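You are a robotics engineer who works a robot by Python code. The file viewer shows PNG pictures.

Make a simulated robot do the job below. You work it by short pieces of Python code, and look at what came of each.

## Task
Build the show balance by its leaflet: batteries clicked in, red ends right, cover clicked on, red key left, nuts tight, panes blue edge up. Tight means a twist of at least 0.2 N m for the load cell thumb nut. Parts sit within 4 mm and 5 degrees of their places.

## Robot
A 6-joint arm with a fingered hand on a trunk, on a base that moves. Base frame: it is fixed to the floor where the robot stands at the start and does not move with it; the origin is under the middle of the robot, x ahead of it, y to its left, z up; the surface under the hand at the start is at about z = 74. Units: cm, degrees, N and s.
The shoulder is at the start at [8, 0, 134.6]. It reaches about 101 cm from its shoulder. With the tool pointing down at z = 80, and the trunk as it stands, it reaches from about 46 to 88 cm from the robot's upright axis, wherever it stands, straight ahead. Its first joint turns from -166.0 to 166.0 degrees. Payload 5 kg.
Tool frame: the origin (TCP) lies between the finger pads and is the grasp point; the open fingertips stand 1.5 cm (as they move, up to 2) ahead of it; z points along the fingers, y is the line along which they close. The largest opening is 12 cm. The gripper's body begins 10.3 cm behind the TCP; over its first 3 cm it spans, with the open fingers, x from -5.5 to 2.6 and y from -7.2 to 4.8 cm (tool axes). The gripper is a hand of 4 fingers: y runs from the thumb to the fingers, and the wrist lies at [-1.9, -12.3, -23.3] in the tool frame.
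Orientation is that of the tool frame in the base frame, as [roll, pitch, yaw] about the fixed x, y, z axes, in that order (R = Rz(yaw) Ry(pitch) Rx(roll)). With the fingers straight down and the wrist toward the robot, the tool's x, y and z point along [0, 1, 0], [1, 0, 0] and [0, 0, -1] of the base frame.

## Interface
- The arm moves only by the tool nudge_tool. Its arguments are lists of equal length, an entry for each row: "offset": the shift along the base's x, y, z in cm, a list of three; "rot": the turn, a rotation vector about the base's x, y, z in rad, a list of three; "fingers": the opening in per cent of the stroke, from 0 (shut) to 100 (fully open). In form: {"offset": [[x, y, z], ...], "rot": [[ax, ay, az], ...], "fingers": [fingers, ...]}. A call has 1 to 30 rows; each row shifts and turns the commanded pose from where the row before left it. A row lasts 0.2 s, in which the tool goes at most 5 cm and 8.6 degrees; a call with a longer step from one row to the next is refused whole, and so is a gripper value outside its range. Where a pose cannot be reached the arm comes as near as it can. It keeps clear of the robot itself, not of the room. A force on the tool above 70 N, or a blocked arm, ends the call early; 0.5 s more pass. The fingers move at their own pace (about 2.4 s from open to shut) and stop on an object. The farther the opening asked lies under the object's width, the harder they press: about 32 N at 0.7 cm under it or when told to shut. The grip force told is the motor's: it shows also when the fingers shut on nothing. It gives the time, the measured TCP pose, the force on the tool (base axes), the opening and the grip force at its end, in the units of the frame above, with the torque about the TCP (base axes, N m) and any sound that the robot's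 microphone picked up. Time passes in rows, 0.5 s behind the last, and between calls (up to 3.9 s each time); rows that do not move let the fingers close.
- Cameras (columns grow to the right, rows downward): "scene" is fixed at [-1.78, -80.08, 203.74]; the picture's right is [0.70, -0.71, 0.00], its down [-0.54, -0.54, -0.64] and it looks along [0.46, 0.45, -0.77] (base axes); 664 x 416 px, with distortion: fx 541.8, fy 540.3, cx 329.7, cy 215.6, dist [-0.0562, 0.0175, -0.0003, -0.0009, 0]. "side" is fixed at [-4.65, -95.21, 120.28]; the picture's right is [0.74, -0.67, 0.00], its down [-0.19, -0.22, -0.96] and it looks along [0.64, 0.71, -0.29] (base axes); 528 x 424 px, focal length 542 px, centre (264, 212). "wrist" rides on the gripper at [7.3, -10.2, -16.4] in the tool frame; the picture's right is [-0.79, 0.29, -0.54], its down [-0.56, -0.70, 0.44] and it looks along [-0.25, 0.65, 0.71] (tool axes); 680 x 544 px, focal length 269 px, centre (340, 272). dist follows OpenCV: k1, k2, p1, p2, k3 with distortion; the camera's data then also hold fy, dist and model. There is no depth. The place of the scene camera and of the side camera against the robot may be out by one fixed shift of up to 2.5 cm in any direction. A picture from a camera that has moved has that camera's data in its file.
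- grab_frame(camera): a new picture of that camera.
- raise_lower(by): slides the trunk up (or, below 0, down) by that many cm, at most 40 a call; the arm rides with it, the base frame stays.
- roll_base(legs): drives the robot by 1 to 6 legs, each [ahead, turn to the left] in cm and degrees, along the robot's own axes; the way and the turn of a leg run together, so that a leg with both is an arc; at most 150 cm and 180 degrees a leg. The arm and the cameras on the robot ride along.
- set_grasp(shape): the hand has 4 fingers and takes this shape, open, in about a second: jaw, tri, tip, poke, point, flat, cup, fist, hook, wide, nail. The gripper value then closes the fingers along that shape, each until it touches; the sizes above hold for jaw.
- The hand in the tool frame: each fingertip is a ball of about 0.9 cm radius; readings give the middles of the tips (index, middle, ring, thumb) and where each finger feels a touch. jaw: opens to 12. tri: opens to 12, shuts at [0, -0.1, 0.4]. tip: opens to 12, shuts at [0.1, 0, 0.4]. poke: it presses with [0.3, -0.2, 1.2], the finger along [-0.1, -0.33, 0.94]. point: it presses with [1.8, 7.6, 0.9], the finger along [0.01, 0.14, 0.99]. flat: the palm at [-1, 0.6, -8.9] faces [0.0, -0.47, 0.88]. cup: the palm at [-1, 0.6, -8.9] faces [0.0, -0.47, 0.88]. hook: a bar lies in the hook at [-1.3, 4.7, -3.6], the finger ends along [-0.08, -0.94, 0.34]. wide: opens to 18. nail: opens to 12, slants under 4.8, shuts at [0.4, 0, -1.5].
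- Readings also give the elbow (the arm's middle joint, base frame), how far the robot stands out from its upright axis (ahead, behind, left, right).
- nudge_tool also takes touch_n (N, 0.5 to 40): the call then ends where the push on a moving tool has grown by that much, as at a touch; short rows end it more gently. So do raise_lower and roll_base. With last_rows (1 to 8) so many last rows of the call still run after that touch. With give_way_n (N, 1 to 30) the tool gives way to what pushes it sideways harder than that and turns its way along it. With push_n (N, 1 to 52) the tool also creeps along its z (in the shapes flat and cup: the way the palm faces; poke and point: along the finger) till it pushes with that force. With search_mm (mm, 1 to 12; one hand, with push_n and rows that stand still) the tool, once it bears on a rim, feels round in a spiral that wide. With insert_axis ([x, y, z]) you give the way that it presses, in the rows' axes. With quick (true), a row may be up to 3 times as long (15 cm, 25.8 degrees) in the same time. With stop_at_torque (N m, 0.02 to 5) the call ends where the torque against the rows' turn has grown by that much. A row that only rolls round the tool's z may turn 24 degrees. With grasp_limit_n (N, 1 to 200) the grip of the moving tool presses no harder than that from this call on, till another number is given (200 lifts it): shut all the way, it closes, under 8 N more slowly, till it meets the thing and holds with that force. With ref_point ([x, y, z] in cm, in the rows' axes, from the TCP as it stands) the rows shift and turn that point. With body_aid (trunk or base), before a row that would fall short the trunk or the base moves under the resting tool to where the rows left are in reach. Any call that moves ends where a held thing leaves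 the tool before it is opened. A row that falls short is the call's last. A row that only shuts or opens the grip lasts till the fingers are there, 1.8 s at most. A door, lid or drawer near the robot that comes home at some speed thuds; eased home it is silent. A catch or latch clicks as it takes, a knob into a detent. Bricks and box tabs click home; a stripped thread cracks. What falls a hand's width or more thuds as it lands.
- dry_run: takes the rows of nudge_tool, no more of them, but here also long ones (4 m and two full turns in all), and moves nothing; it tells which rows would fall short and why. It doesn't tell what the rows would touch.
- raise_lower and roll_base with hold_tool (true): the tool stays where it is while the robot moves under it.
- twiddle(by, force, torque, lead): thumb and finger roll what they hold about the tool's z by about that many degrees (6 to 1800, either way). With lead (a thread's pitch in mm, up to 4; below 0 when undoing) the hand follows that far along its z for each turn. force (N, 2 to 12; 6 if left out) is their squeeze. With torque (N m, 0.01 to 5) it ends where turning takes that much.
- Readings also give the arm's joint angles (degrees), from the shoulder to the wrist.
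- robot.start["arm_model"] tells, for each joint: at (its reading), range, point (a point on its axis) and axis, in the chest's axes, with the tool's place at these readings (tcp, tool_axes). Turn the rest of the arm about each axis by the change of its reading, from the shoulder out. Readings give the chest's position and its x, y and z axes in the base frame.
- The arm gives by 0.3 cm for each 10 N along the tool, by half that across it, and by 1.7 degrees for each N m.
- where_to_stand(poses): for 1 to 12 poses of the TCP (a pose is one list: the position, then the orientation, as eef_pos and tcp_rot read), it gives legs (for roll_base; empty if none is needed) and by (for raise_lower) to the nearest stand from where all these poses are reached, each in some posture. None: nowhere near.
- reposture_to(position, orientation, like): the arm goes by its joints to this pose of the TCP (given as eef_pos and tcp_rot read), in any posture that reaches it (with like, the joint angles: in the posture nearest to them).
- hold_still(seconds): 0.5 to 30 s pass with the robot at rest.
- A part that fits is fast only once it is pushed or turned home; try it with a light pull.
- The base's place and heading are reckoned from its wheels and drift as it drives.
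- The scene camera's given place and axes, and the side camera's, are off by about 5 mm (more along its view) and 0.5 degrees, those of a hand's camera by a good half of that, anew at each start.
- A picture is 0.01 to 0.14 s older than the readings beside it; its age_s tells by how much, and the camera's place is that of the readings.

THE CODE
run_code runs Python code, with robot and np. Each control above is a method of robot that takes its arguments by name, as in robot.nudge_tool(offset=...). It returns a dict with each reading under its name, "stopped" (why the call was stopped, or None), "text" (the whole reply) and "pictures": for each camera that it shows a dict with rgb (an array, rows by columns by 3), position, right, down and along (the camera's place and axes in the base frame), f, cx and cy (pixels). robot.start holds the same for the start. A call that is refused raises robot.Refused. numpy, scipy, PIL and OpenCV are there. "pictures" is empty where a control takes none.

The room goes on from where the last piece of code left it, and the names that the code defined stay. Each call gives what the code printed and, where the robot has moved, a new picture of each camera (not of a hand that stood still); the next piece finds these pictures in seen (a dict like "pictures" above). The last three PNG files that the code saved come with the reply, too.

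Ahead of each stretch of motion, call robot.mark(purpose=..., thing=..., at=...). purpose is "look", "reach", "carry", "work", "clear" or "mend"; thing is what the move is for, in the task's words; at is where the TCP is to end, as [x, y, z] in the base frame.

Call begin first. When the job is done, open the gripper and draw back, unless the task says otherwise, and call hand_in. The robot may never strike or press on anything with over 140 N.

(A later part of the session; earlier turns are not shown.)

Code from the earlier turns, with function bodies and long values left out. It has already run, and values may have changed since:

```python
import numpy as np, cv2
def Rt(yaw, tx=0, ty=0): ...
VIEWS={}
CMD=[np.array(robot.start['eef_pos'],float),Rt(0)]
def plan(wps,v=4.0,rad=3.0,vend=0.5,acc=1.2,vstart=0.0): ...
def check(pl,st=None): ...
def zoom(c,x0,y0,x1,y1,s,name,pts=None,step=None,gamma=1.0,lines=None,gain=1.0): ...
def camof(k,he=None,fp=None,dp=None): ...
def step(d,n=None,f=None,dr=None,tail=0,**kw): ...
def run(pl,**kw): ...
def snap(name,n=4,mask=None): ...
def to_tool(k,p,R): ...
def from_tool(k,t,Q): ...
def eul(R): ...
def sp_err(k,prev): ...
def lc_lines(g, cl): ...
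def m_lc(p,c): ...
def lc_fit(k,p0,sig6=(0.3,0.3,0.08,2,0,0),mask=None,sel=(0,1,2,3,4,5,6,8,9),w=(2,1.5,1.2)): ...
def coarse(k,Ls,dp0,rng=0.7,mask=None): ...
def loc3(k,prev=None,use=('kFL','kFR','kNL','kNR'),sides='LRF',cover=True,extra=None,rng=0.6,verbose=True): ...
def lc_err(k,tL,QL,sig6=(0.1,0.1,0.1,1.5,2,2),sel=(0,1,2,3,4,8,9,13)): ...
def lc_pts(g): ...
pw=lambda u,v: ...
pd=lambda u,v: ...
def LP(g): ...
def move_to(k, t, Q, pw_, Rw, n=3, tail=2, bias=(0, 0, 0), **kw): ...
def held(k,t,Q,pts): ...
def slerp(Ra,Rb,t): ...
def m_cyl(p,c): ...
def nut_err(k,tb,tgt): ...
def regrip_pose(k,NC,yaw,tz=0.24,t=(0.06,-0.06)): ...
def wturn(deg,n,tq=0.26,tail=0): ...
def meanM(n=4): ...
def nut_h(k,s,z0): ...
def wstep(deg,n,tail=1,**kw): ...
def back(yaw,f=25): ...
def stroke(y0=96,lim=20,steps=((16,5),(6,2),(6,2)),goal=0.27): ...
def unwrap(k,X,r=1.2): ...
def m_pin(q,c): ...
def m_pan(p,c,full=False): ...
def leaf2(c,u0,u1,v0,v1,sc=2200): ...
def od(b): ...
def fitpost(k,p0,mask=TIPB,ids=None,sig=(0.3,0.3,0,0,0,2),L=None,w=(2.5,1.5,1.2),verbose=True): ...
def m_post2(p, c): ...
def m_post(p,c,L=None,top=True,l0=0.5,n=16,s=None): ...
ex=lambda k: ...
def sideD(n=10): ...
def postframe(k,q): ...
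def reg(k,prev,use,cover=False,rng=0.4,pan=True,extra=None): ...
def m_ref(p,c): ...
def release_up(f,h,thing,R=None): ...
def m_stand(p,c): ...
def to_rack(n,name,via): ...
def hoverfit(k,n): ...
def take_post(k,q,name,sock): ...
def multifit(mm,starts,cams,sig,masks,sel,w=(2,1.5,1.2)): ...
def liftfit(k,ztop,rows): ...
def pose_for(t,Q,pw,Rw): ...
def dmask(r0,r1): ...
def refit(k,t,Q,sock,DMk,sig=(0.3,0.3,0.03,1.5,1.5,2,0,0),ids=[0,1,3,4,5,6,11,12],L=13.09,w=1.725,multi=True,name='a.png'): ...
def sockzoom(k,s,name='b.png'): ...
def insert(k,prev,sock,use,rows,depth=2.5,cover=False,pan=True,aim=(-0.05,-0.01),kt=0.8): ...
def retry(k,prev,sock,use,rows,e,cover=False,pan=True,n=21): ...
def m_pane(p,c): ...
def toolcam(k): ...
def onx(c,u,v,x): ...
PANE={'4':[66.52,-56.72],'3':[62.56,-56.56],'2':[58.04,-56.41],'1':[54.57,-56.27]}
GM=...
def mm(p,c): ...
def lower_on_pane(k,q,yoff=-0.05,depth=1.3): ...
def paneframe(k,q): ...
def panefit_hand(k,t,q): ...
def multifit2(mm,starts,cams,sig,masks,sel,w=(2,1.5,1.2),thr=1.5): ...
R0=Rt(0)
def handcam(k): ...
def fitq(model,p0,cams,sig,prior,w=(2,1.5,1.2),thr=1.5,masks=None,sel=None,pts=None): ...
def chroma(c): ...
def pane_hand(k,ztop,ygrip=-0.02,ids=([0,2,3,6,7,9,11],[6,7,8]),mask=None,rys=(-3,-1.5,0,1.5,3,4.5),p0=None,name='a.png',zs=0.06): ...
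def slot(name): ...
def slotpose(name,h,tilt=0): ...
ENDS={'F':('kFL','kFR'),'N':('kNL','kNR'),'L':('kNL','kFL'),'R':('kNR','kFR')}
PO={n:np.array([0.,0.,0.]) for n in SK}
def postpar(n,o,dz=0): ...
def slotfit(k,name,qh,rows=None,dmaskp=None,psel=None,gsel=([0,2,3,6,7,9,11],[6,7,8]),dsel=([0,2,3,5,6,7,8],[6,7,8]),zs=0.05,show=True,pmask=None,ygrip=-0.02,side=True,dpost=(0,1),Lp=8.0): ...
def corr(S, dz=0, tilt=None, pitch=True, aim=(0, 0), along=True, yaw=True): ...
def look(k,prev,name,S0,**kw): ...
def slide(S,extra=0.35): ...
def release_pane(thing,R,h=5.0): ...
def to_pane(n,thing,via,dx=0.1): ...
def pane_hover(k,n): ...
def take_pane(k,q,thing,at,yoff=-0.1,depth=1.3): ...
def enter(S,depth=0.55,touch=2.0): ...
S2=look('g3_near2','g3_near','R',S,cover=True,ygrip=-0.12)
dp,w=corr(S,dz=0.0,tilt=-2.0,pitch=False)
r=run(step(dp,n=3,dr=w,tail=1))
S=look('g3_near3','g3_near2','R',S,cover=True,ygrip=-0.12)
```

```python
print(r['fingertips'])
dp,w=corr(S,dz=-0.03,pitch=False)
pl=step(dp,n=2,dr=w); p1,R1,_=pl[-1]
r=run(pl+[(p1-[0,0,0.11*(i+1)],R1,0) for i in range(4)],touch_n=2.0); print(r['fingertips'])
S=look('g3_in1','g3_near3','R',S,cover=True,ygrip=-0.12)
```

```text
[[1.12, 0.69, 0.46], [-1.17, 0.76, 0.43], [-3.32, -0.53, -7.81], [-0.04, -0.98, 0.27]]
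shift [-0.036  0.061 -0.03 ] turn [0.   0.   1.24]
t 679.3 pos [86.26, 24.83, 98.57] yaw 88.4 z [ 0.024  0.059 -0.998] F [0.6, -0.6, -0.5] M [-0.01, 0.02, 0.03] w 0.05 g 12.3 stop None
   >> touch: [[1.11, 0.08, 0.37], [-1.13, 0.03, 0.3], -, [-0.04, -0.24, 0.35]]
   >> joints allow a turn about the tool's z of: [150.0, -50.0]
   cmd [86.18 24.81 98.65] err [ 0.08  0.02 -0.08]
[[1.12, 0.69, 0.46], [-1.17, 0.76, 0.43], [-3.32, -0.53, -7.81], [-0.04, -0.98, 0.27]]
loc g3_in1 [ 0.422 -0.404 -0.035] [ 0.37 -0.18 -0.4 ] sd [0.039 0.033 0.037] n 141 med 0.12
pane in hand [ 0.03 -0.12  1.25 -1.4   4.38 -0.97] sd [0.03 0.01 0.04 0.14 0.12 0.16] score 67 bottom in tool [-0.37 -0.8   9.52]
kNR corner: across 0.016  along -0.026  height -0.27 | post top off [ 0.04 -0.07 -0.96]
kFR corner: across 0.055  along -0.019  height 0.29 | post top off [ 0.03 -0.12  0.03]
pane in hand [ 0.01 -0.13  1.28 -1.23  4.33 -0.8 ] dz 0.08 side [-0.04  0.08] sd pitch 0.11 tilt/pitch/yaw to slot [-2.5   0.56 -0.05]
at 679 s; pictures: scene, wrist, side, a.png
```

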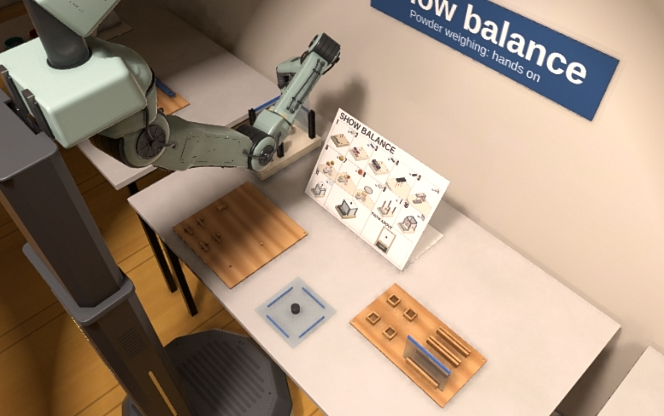

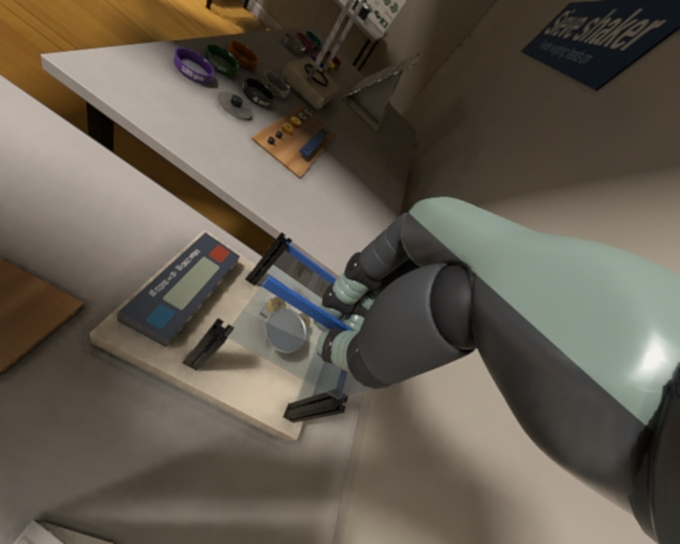

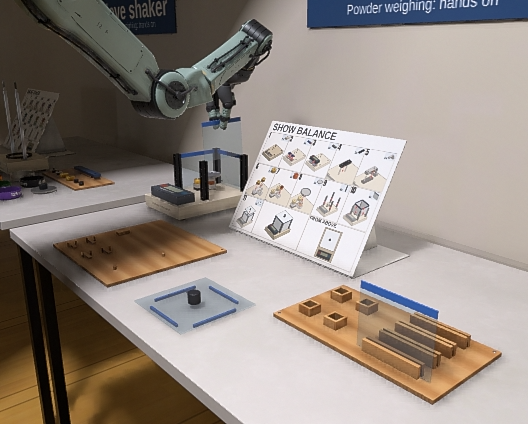

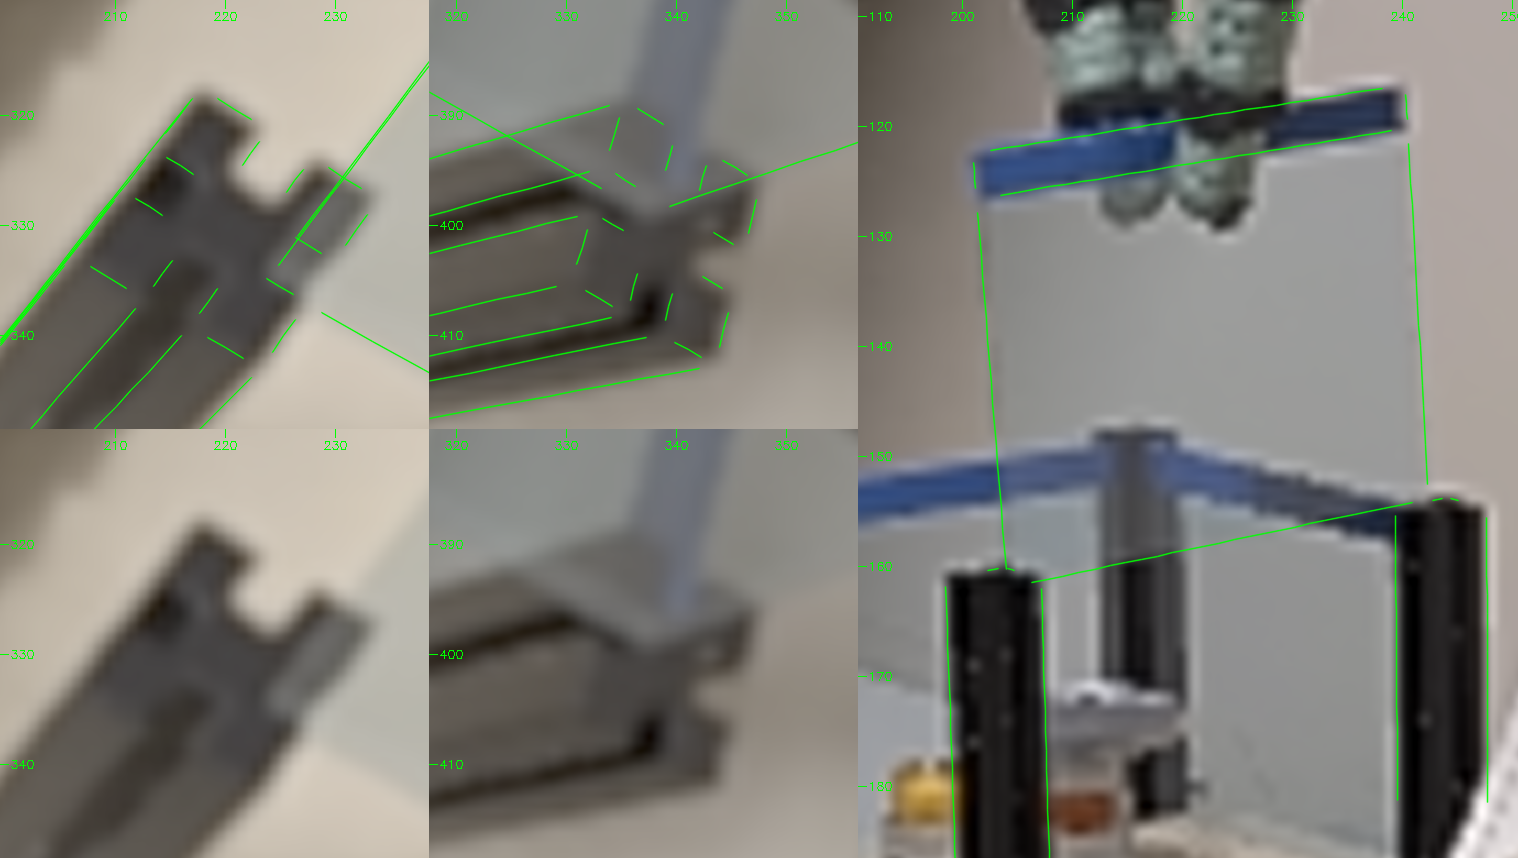

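```python
r=enter(S); print(r['fingertips'])
S=look('g3_in2','g3_in1','R',S,cover=True,ygrip=-0.12)
```

```text
shift [-0.024 -0.033 -0.05 ] turn [ 0.    0.   -0.17]
t 681.6 pos [86.25, 24.84, 97.69] yaw 88.4 z [ 0.024  0.059 -0.998] F [0.9, -0.7, -0.8] M [-0.03, -0.01, 0.02] w 0.05 g 11.8 stop None
   >> touch: [[1.08, 0.16, 0.37], [-1.14, 0.0, 0.33], -, [-0.02, -0.23, 0.38]]
   >> joints allow a turn about the tool's z of: [150.0, -50.0]
   cmd [86.15 24.77 97.8 ] err [ 0.1   0.07 -0.11]
[[1.12, 0.69, 0.46], [-1.17, 0.76, 0.43], [-3.32, -0.53, -7.81], [-0.04, -0.98, 0.27]]
loc g3_in2 [ 0.268 -0.388 -0.011] [ 0.35 -0.15 -0.4 ] sd [0.037 0.031 0.036] n 146 med 0.12
pane in hand [ 0.01 -0.13  1.27 -1.41  4.36 -1.05] sd [0.03 0.01 0.04 0.14 0.12 0.15] score 63 bottom in tool [-0.38 -0.81  9.5 ]
kNR corner: across 0.015  along 0.010  height -1.09 | post top off [-0.01 -0.07 -0.37]
kFR corner: across 0.031  along 0.085  height -0.49 | post top off [ 0.06 -0.11  0.16]
pane in hand [ 0.   -0.13  1.29 -1.39  4.34 -0.9 ] dz 0.06 side [-0.06  0.07] sd pitch 0.12 tilt/pitch/yaw to slot [-2.65  0.55 -0.13]
at 682 s; pictures: scene, wrist, side, a.png
```

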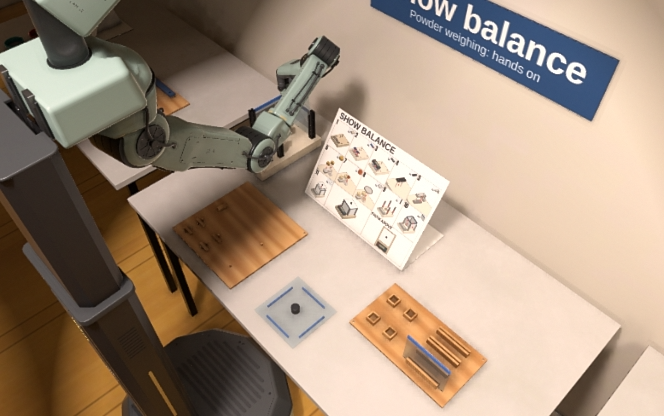

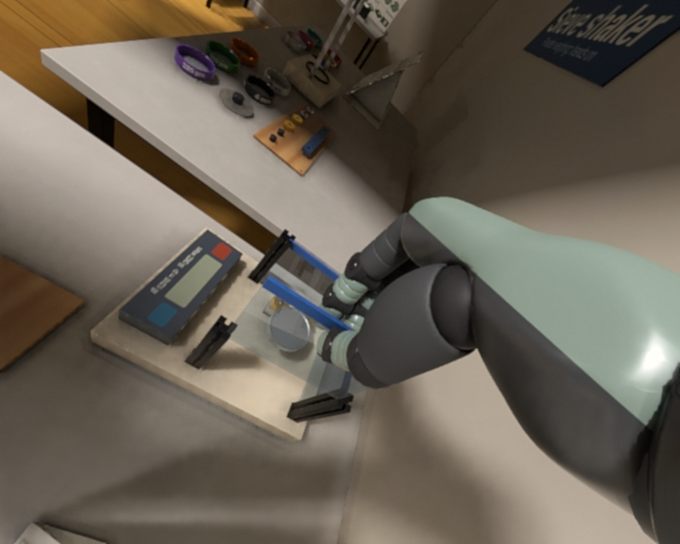

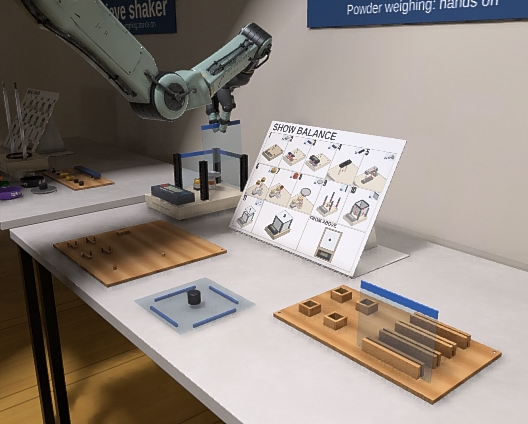

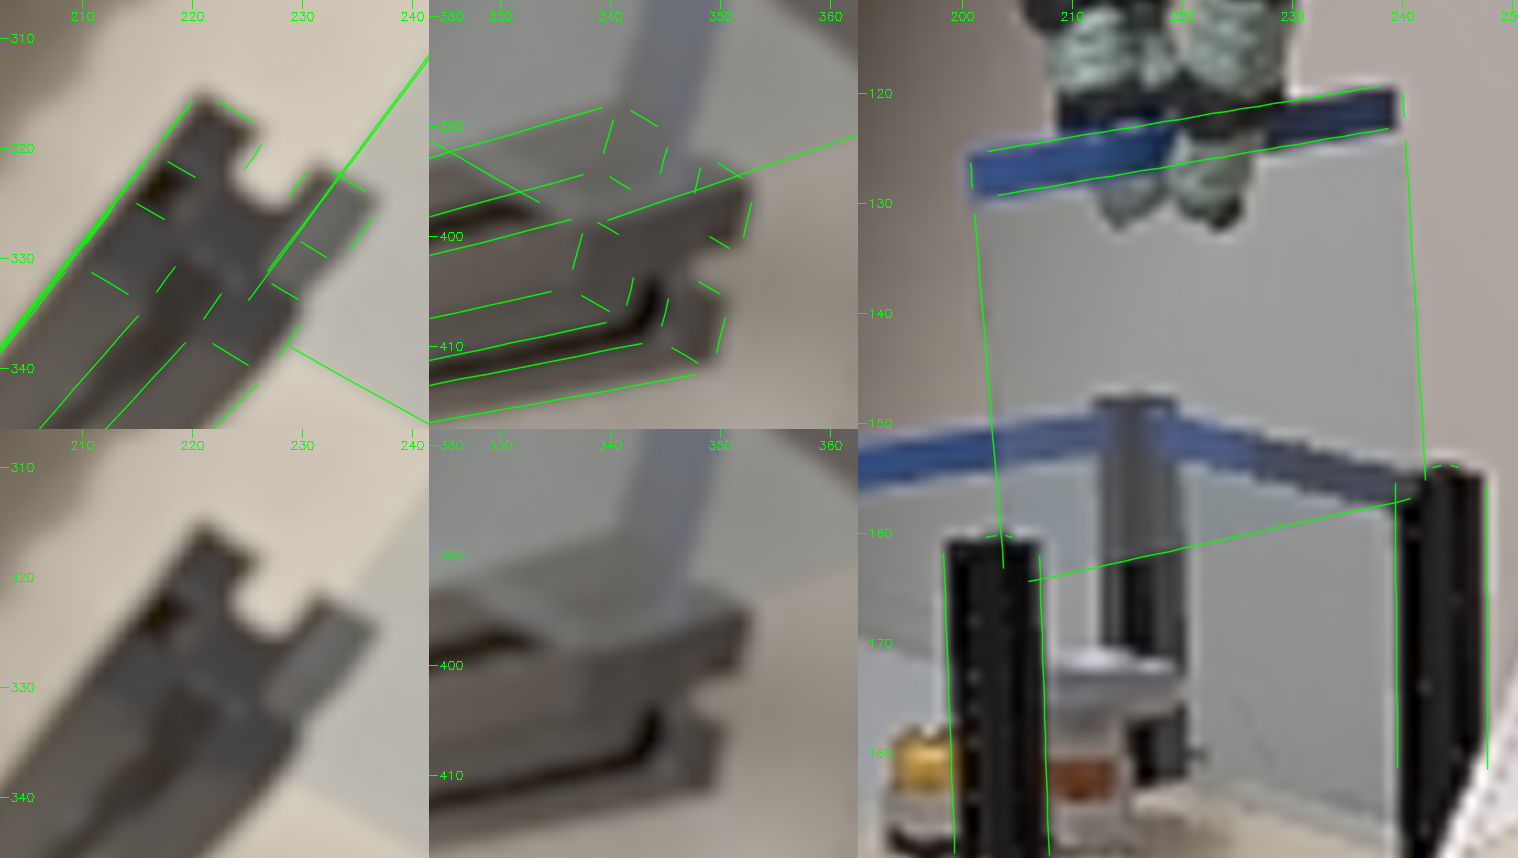

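```python
r=slide(S); print(r['fingertips'])
```

```text
shift [ 0.481 -0.138 -1.181] turn [ 0.69  2.62 -0.07]
rows 29 to go 8.98
t 687.9 pos [86.73, 24.66, 87.55] yaw 88.2 z [-0.019  0.07  -0.997] F [0.3, -0.5, 0.7] M [0.03, -0.05, -0.03] w 0.06 g 12.3 stop stopped in row 29: the force on the tool changed by as much as was asked; the commanded pose now lies on the row's line, as far along as the tool got
   >> touch: [[1.18, 0.05, 0.41], [-1.16, 0.05, 0.42], -, [0.02, -0.19, 0.25]]
   >> joints allow a turn about the tool's z of: [180.0, -20.0]
   >> stopped in row 29: the force on the tool changed by as much as was asked; the commanded pose now lies on the row's line, as far along as the tool got
[[1.21, 0.79, 0.42], [-1.17, 0.76, 0.43], [-3.32, -0.53, -7.81], [-0.04, -0.98, 0.27]]
at 688 s; pictures: scene, wrist, side
```

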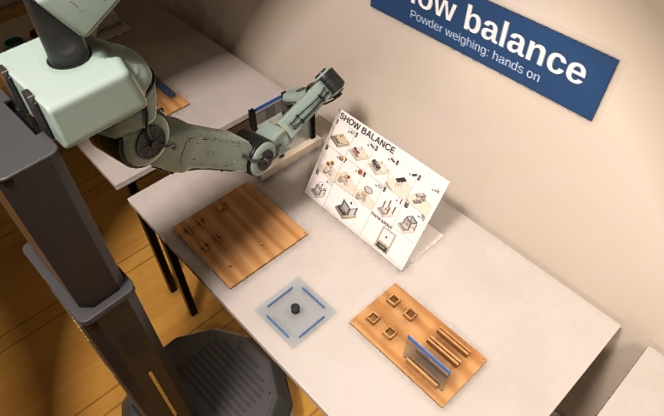

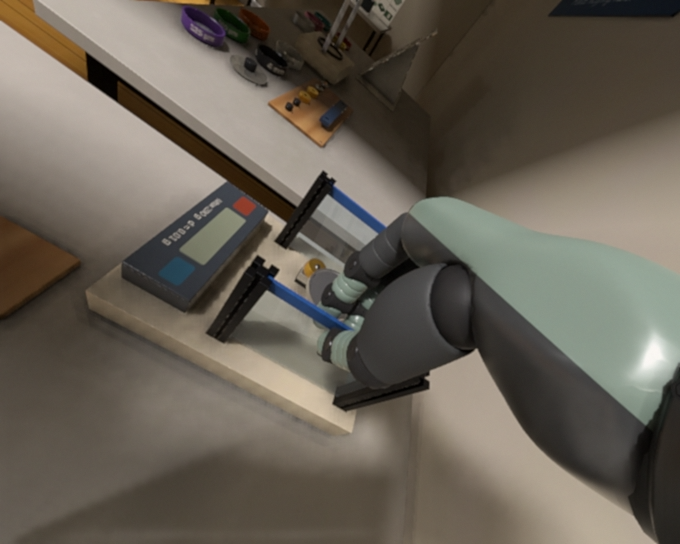

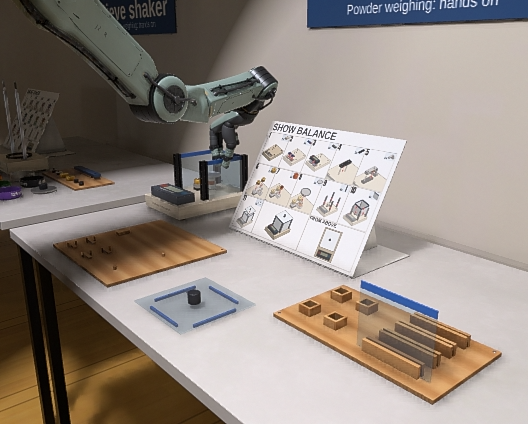

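```python
r=release_pane('third pane',Rt(86,2,0),h=5.2)
snap('g3_rel',mask=GM); c=reg('g3_rel','g3_in2',(),cover=True,rng=0.5)
zoom(camof('g3_rel'),170,170,450,440,4,'a.png',gamma=0.8)
cD=sideD(10); zoom(cD,140,130,270,230,8,'b.png',gamma=0.8)
print(PANE)
```

```text
t 690.7 pos [86.65, 24.65, 92.84] yaw 86.4 z [-0.003  0.037 -0.999] F [-0.4, 1.0, 0.1] M [-0.01, 0.04, -0.06] w 1.98 g 0.0 stop None
   >> joints allow a turn about the tool's z of: [190.0, -40.0]
   cmd [86.63 24.68 92.8 ] err [ 0.02 -0.03  0.04]
loc g3_rel [ 0.323 -0.304 -0.002] [ 0.31 -0.17 -0.4 ] sd [0.028 0.021 0.033] n 188 med 0.15
{'4': [66.52, -56.72], '3': [62.56, -56.56], '2': [58.04, -56.41], '1': [54.57, -56.27]}
at 691 s; pictures: scene, wrist, side, a.png, b.png
```

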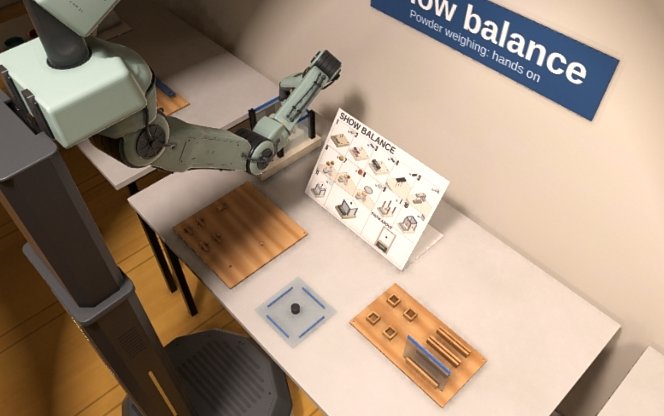

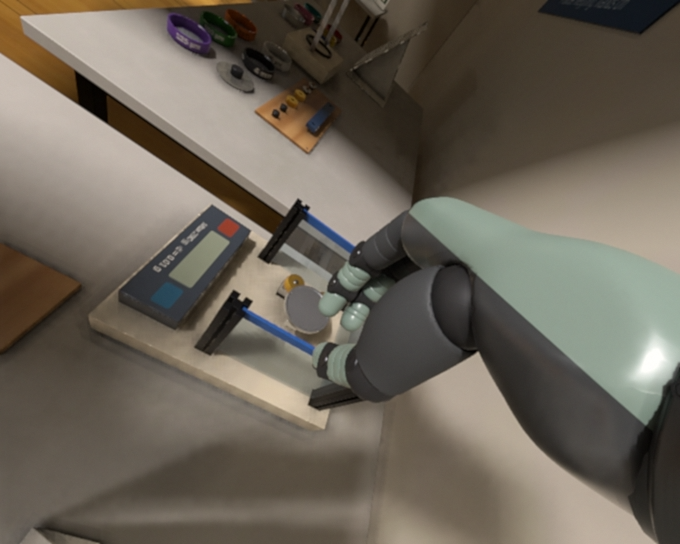

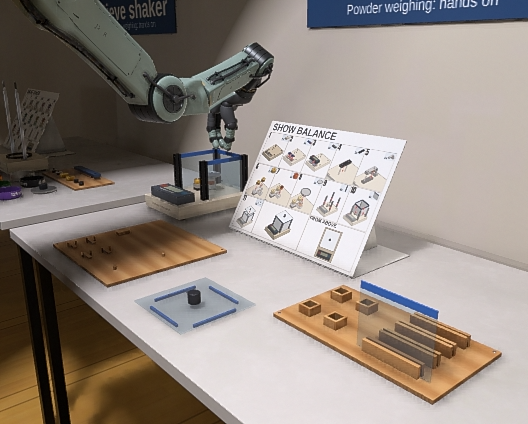

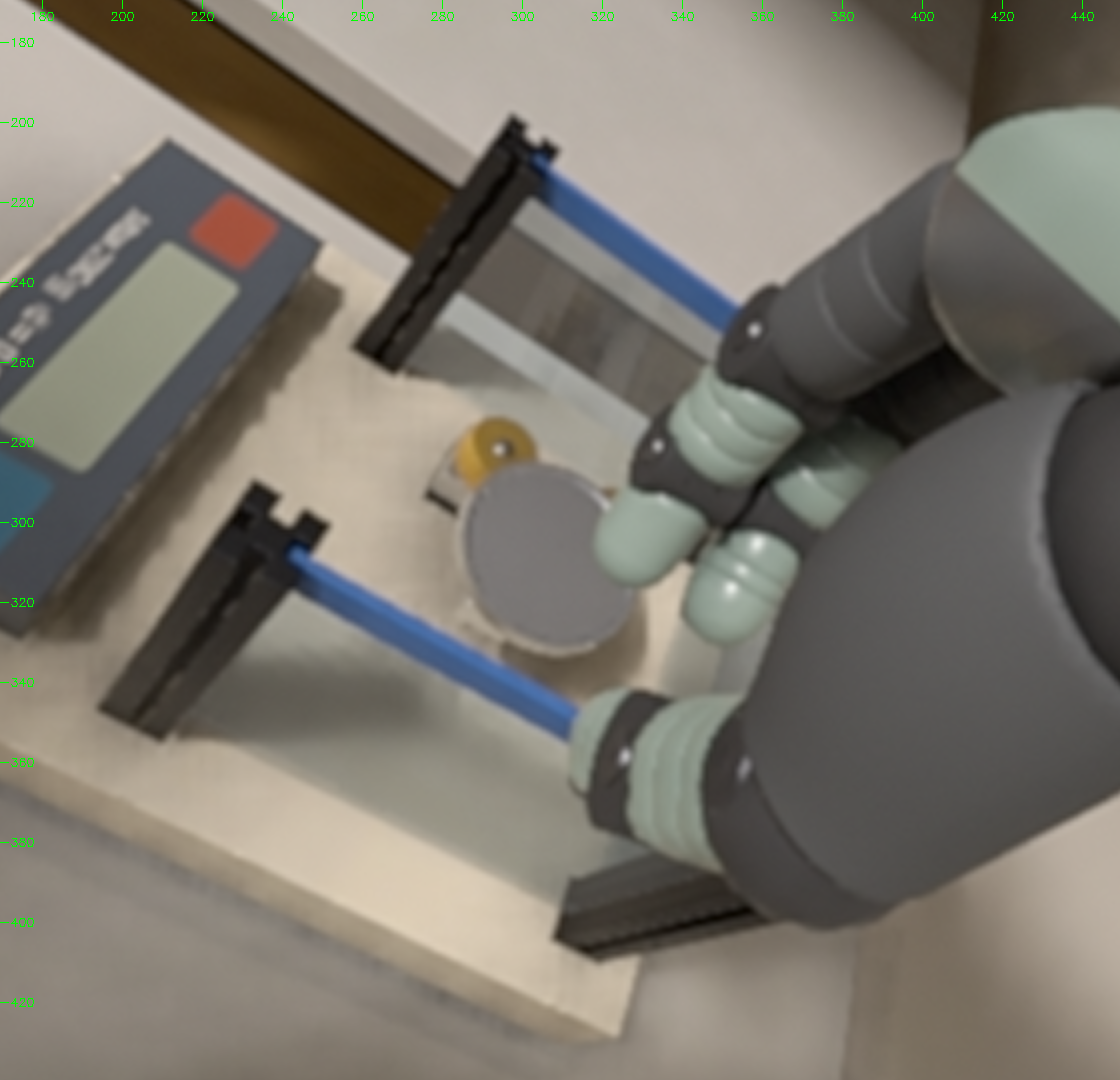

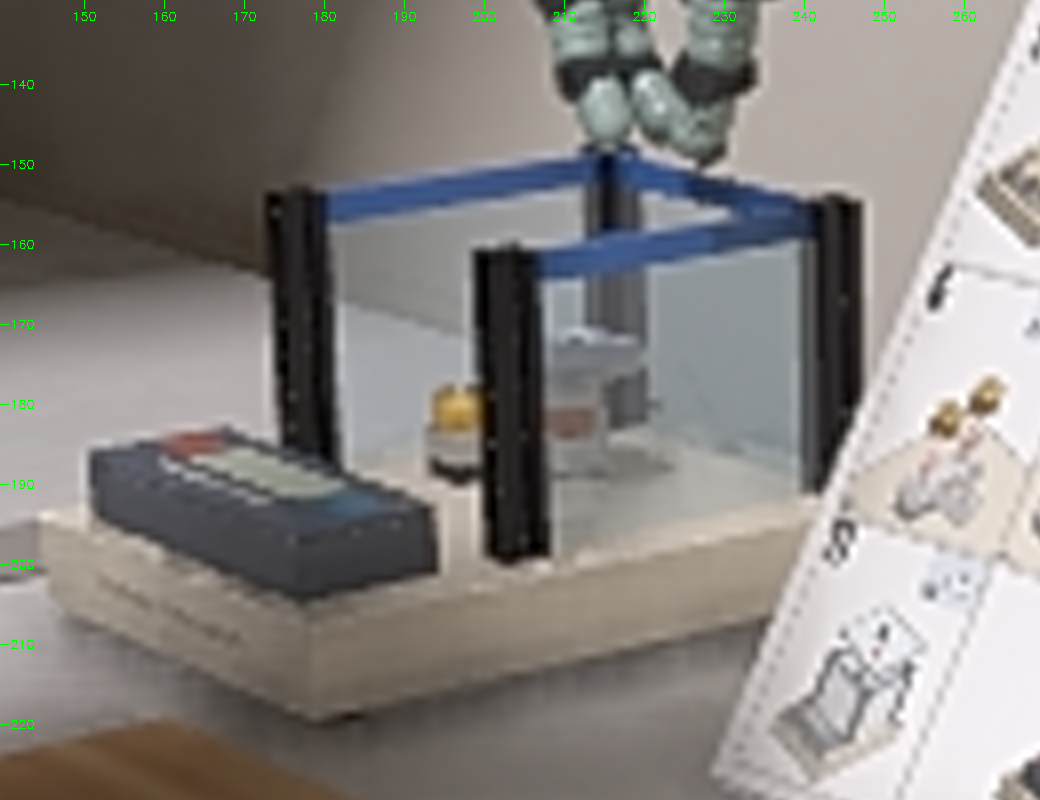

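```python
to_pane('1','fourth pane',[(np.array([82,22,94.5]),Rt(66),14),(np.array([72,8,95.0]),Rt(20),12)])
q=pane_hover('g4_hover','1'); print(q.round(2))
```

```text
rows 28 min margin 7.8 at 17; every row is in reach
t 696.4 pos [54.72, -56.22, 88.13] yaw -1.8 z [-0.002  0.    -1.   ] F [0.2, -0.2, -0.2] M [0.01, -0.01, -0.03] w 1.13 g 0.1 stop None
   >> mean force: [0.0, -0.54, 0.02]
   >> joints allow a turn about the tool's z of: [190.0, -50.0]
   cmd [ 54.67 -56.27  88.2 ] err [ 0.05  0.05 -0.07]
[[1.21, 1.49, 0.47], [-1.11, 1.36, 0.55], [-3.31, -0.79, -6.62], [-0.02, -1.62, 0.41]]
best score 55.5
fit [ 54.578 -56.232  85.64    0.      1.593  -2.287  13.04   10.8     0.29
   1.065] sd [0.013 0.008 0.    0.    0.253 0.169 0.    0.    0.    0.   ] n [66] med [0.12]
in tool [-0.07  0.    2.64]
[ 54.58 -56.23  85.64   0.     1.59  -2.29  13.04  10.8    0.29   1.06]
at 696 s; pictures: scene, wrist, side, a.png
```

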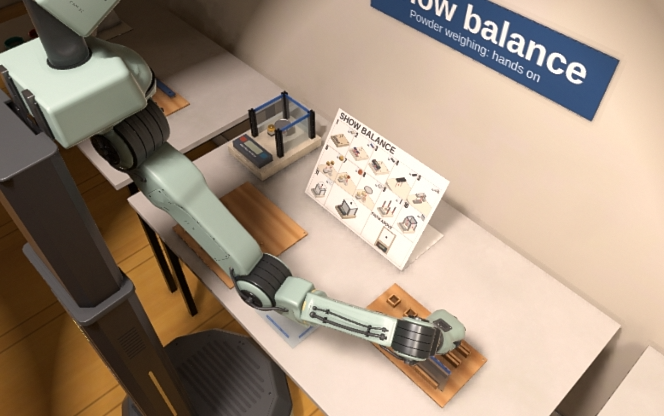

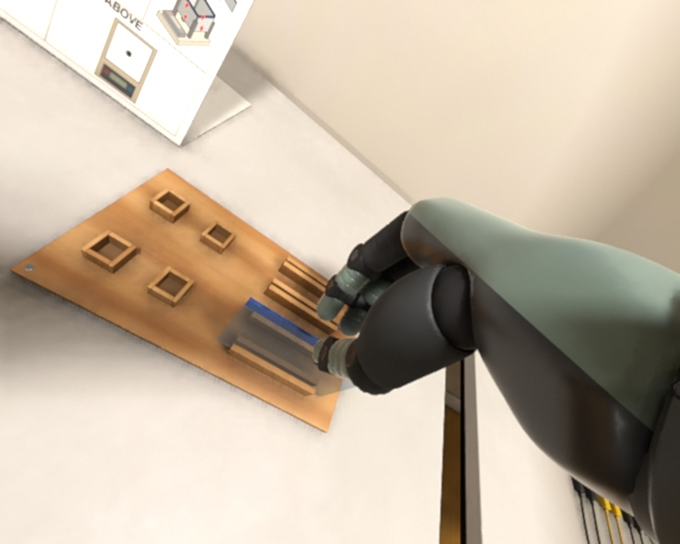

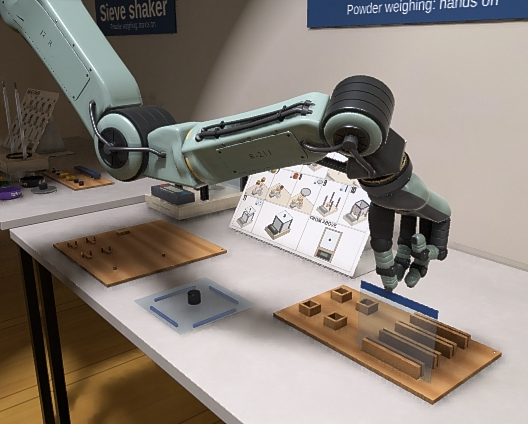

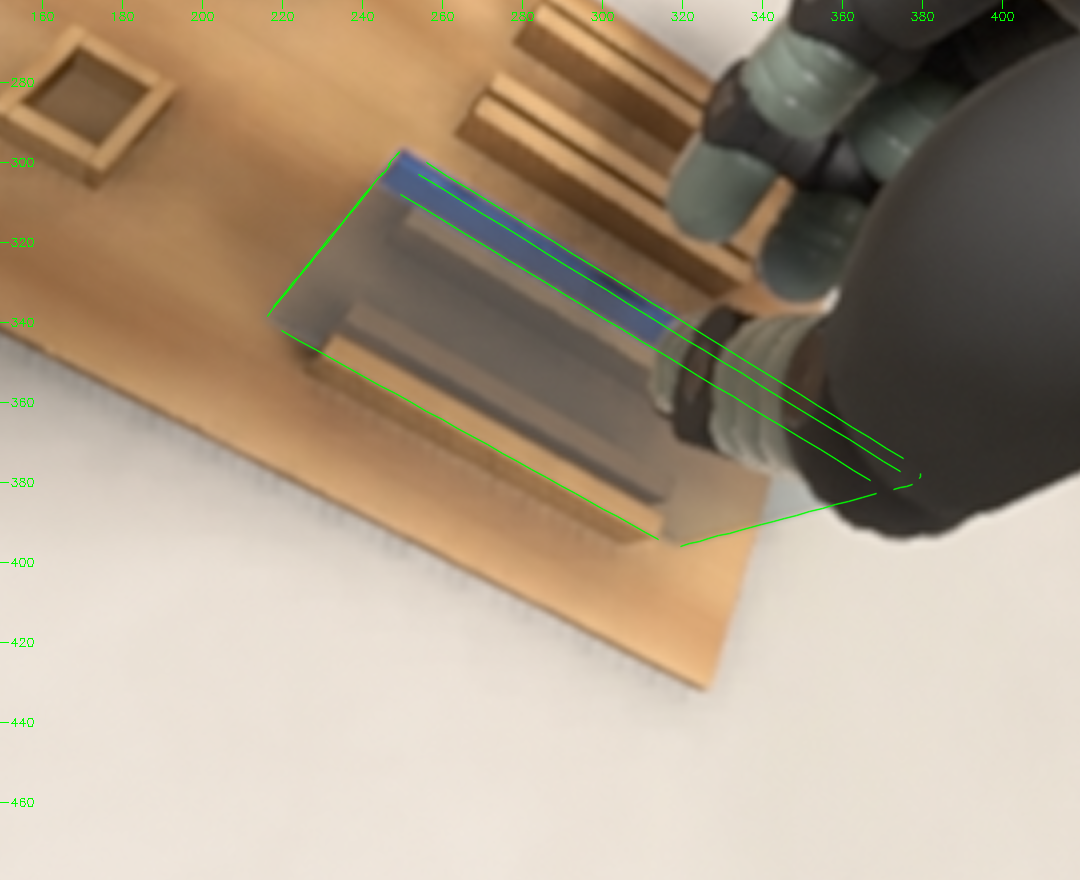

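```python
pN,RN=slotpose('N',0); print(pN.round(2),eul(RN).round(2))
qh,tG,QG=take_pane('g4',q,'fourth pane',[round(pN[0]-0.4,1),round(pN[1]+0.2,1),87.6])
```

```text
[80.5  31.77 88.89] [ 0.    0.   -2.89]
[ 0.09 -0.07 -3.94]
t 698.5 pos [54.69, -56.3, 84.47] yaw -1.8 z [-0.002 -0.002 -1.   ] F [0.1, -0.1, -0.1] M [-0.04, -0.02, 0.0] w 1.13 g 0.1 stop None
   >> joints allow a turn about the tool's z of: [180.0, -40.0]
   cmd [ 54.76 -56.34  84.26] err [-0.07  0.04  0.21]
[[1.21, 1.49, 0.47], [-1.11, 1.36, 0.55], [-3.31, -0.79, -6.62], [-0.02, -1.62, 0.41]]
fit [ 54.484 -56.224  85.64    0.      1.589  -2.291  13.04   10.8     0.29
   1.065] sd [0.022 0.007 0.    0.    0.336 0.265 0.    0.    0.    0.   ] n [53] med [0.26]
pane top in tool [ 0.05 -0.16 -1.33]
t 700.2 pos [54.68, -56.32, 84.31] yaw -1.8 z [-0.002 -0.002 -1.   ] F [-0.9, -0.3, -0.3] M [-0.01, 0.0, 0.01] w 0.18 g 12.0 stop None
   >> mean force: [0.14, -0.02, 0.21]
   >> touch: [[1.07, 0.08, 0.39], [-1.13, 0.11, 0.46], -, [0.04, -0.18, 0.36]]
   >> joints allow a turn about the tool's z of: [180.0, -40.0]
[[1.11, 0.79, 0.37], [-1.25, 0.78, 0.47], [-3.29, -0.69, -7.51], [0.02, -0.86, 0.33]]
t 702.4 pos [54.99, -56.31, 88.52] yaw -1.8 z [-0.002 -0.002 -1.   ] F [0.1, 0.3, -0.9] M [0.0, -0.01, 0.02] w 0.12 g 11.6 stop None
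   >> touch: [[1.08, 0.18, 0.39], [-1.19, 0.15, 0.43], -, [-0.05, -0.24, 0.32]]
   >> joints allow a turn about the tool's z of: [190.0, -50.0]
   cmd [ 54.76 -56.34  88.46] err [0.23 0.03 0.06]
[[1.11, 0.79, 0.37], [-1.25, 0.78, 0.47], [-3.31, -0.55, -7.81], [0.02, -0.86, 0.33]]
pane in hand [ 0.11 -0.02  1.4  -0.32  3.78 -1.32] sd [0.03 0.01 0.04 0.1  0.12 0.15] score 78 bottom in tool [-0.06 -0.61  9.38]
at 702 s; pictures: scene, wrist, side, a.png, b.png
```

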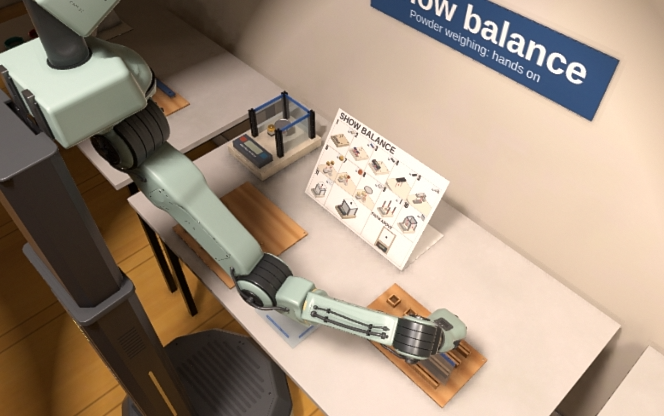

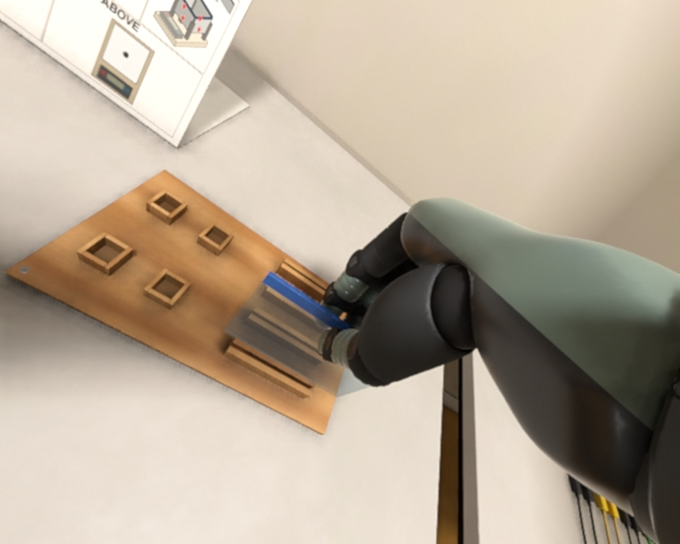

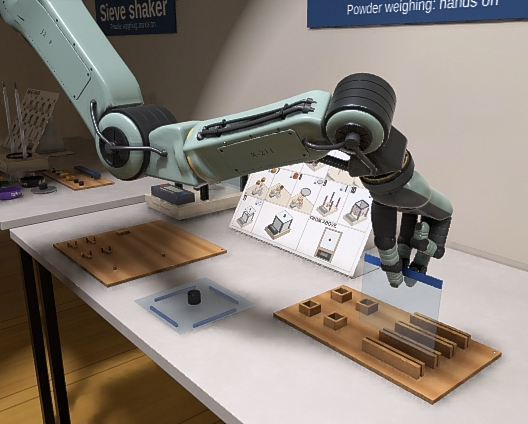

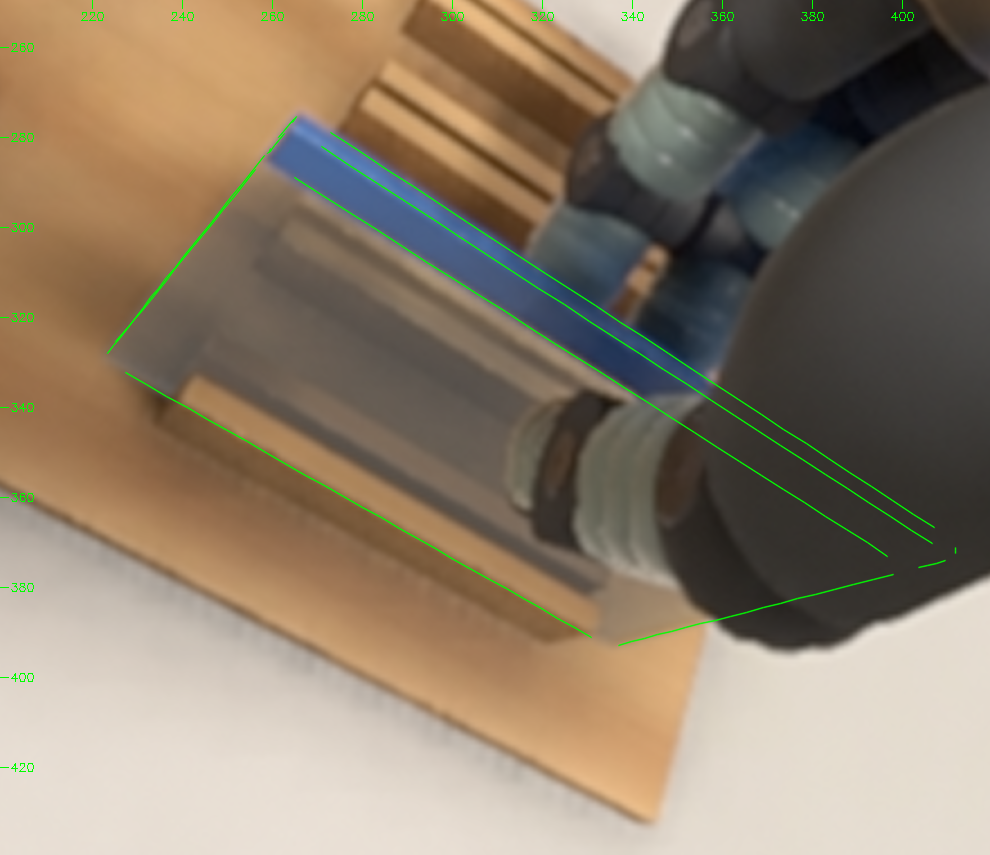

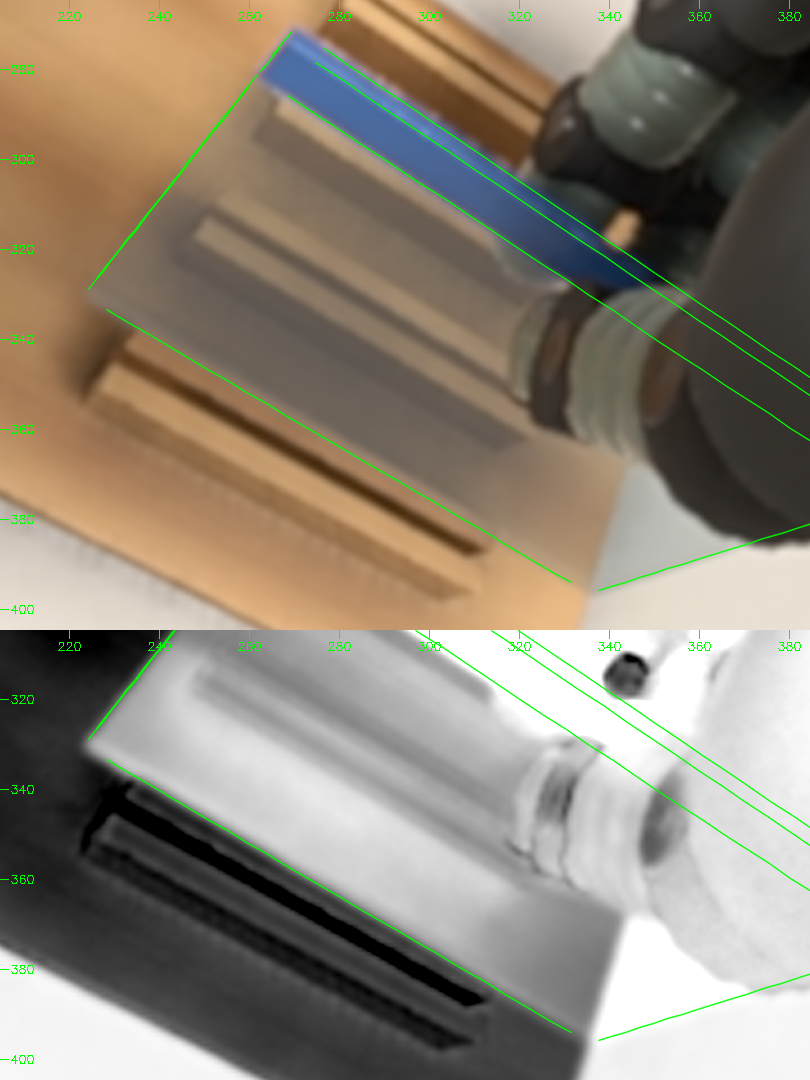

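```python
print(ENDS['N'],PO)
pE,RE=pose_for(tG,QG,*slotpose('N',1.1,-2.0)); print(pE.round(2),eul(RE@R0.T).round(2))
wps=[(np.array([56,-50,93.0]),CMD[1],0),(np.array([68,10,101.5]),RE,0),(pE+[-1.5,-2,2.0],RE,0),(pE,RE,0)]
pl=plan(wps,4,6,0.5); print(len(pl)); check(pl)
print(np.array([p for p,_,_ in pl]).round(1)[-14:])
```

```text
('kNL', 'kNR') {'kFL': array([ 0.05386185, -0.01732365, -1.94093358]), 'kFR': array([ 0.03483145, -0.11651907,  0.03235132]), 'kNR': array([ 0.03902183, -0.07233263, -0.95771237]), 'kNL': array([ 0.01107725, -0.0008175 , -0.47971189])}
[80.13 32.34 99.45] [-1.77 -3.74 -1.46]
27
rows 27 min margin 0.6 at 15; every row is in reach
[[ 64.4  -8.2  98.9]
 [ 65.1  -4.3  99.5]
 [ 65.9  -0.4 100. ]
 [ 66.7   3.4 100.6]
 [ 67.6   7.3 101.1]
 [ 68.9  11.1 101.4]
 [ 70.5  14.7 101.5]
 [ 72.3  18.2 101.5]
 [ 74.2  21.8 101.5]
 [ 76.   25.3 101.5]
 [ 77.6  28.3 101.1]
 [ 78.9  30.5 100.8]
 [ 79.7  31.8 100. ]
 [ 80.1  32.3  99.5]]
at 702 s; pictures: scene, wrist, side
```

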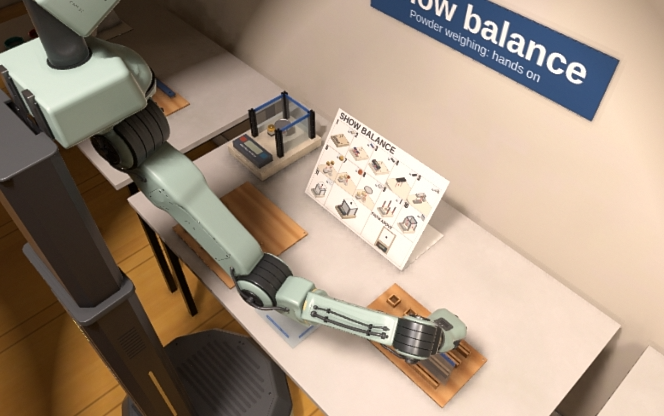

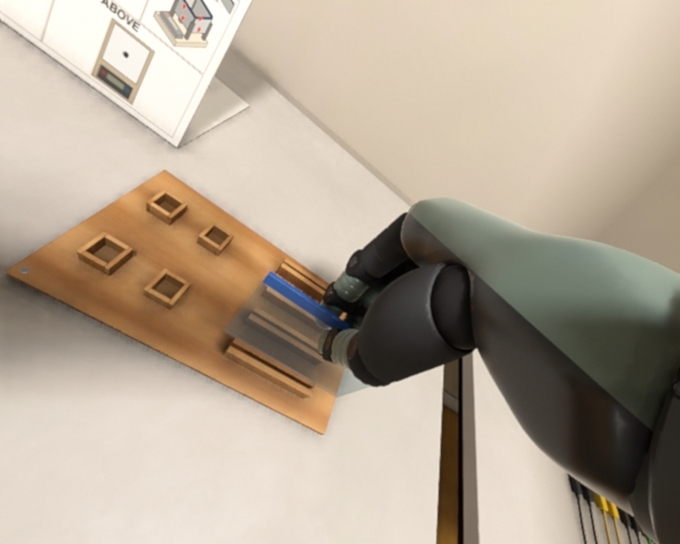

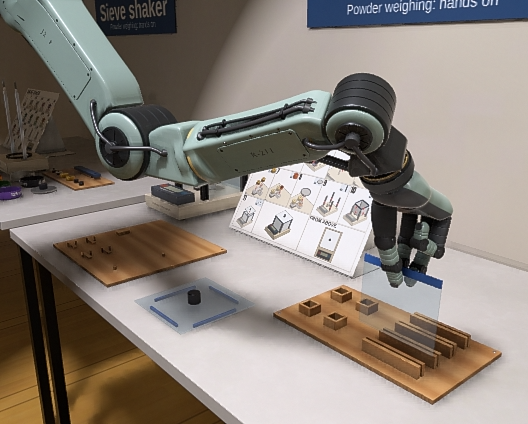

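```python
for mid in ([72,5,99.5],[74,5,100],[73,0,98.5]):
    wps=[(np.array([57,-50,92.5]),CMD[1],0),(np.array(mid,float),Rt(-2),0),(pE+[-1.5,-7,2.0],slerp(Rt(-2),RE,0.6),0),(pE+[0,0,1.2],RE,0),(pE,RE,0)]
    pl=plan(wps,4,6,0.5); print(mid); check(pl)
print(np.array([p for p,_,_ in pl]).round(1)[-14:])
```

```text
[72, 5, 99.5]
rows 27 min margin 6.1 at 17; every row is in reach
[74, 5, 100]
rows 27 min margin 6.3 at 17; every row is in reach
[73, 0, 98.5]
rows 27 min margin 8.3 at 18; every row is in reach
[[ 69.9  -9.6  97.4]
 [ 71.1  -5.8  97.8]
 [ 72.3  -2.1  98.3]
 [ 73.3   1.7  98.7]
 [ 74.2   5.6  99.2]
 [ 75.1   9.4  99.6]
 [ 75.9  13.3 100. ]
 [ 76.8  17.1 100.5]
 [ 77.7  20.9 100.9]
 [ 78.5  24.8 101.1]
 [ 79.2  28.1 101. ]
 [ 79.7  30.5 100.7]
 [ 80.1  32.2 100.3]
 [ 80.1  32.3  99.5]]
at 702 s; pictures: scene, wrist, side
```

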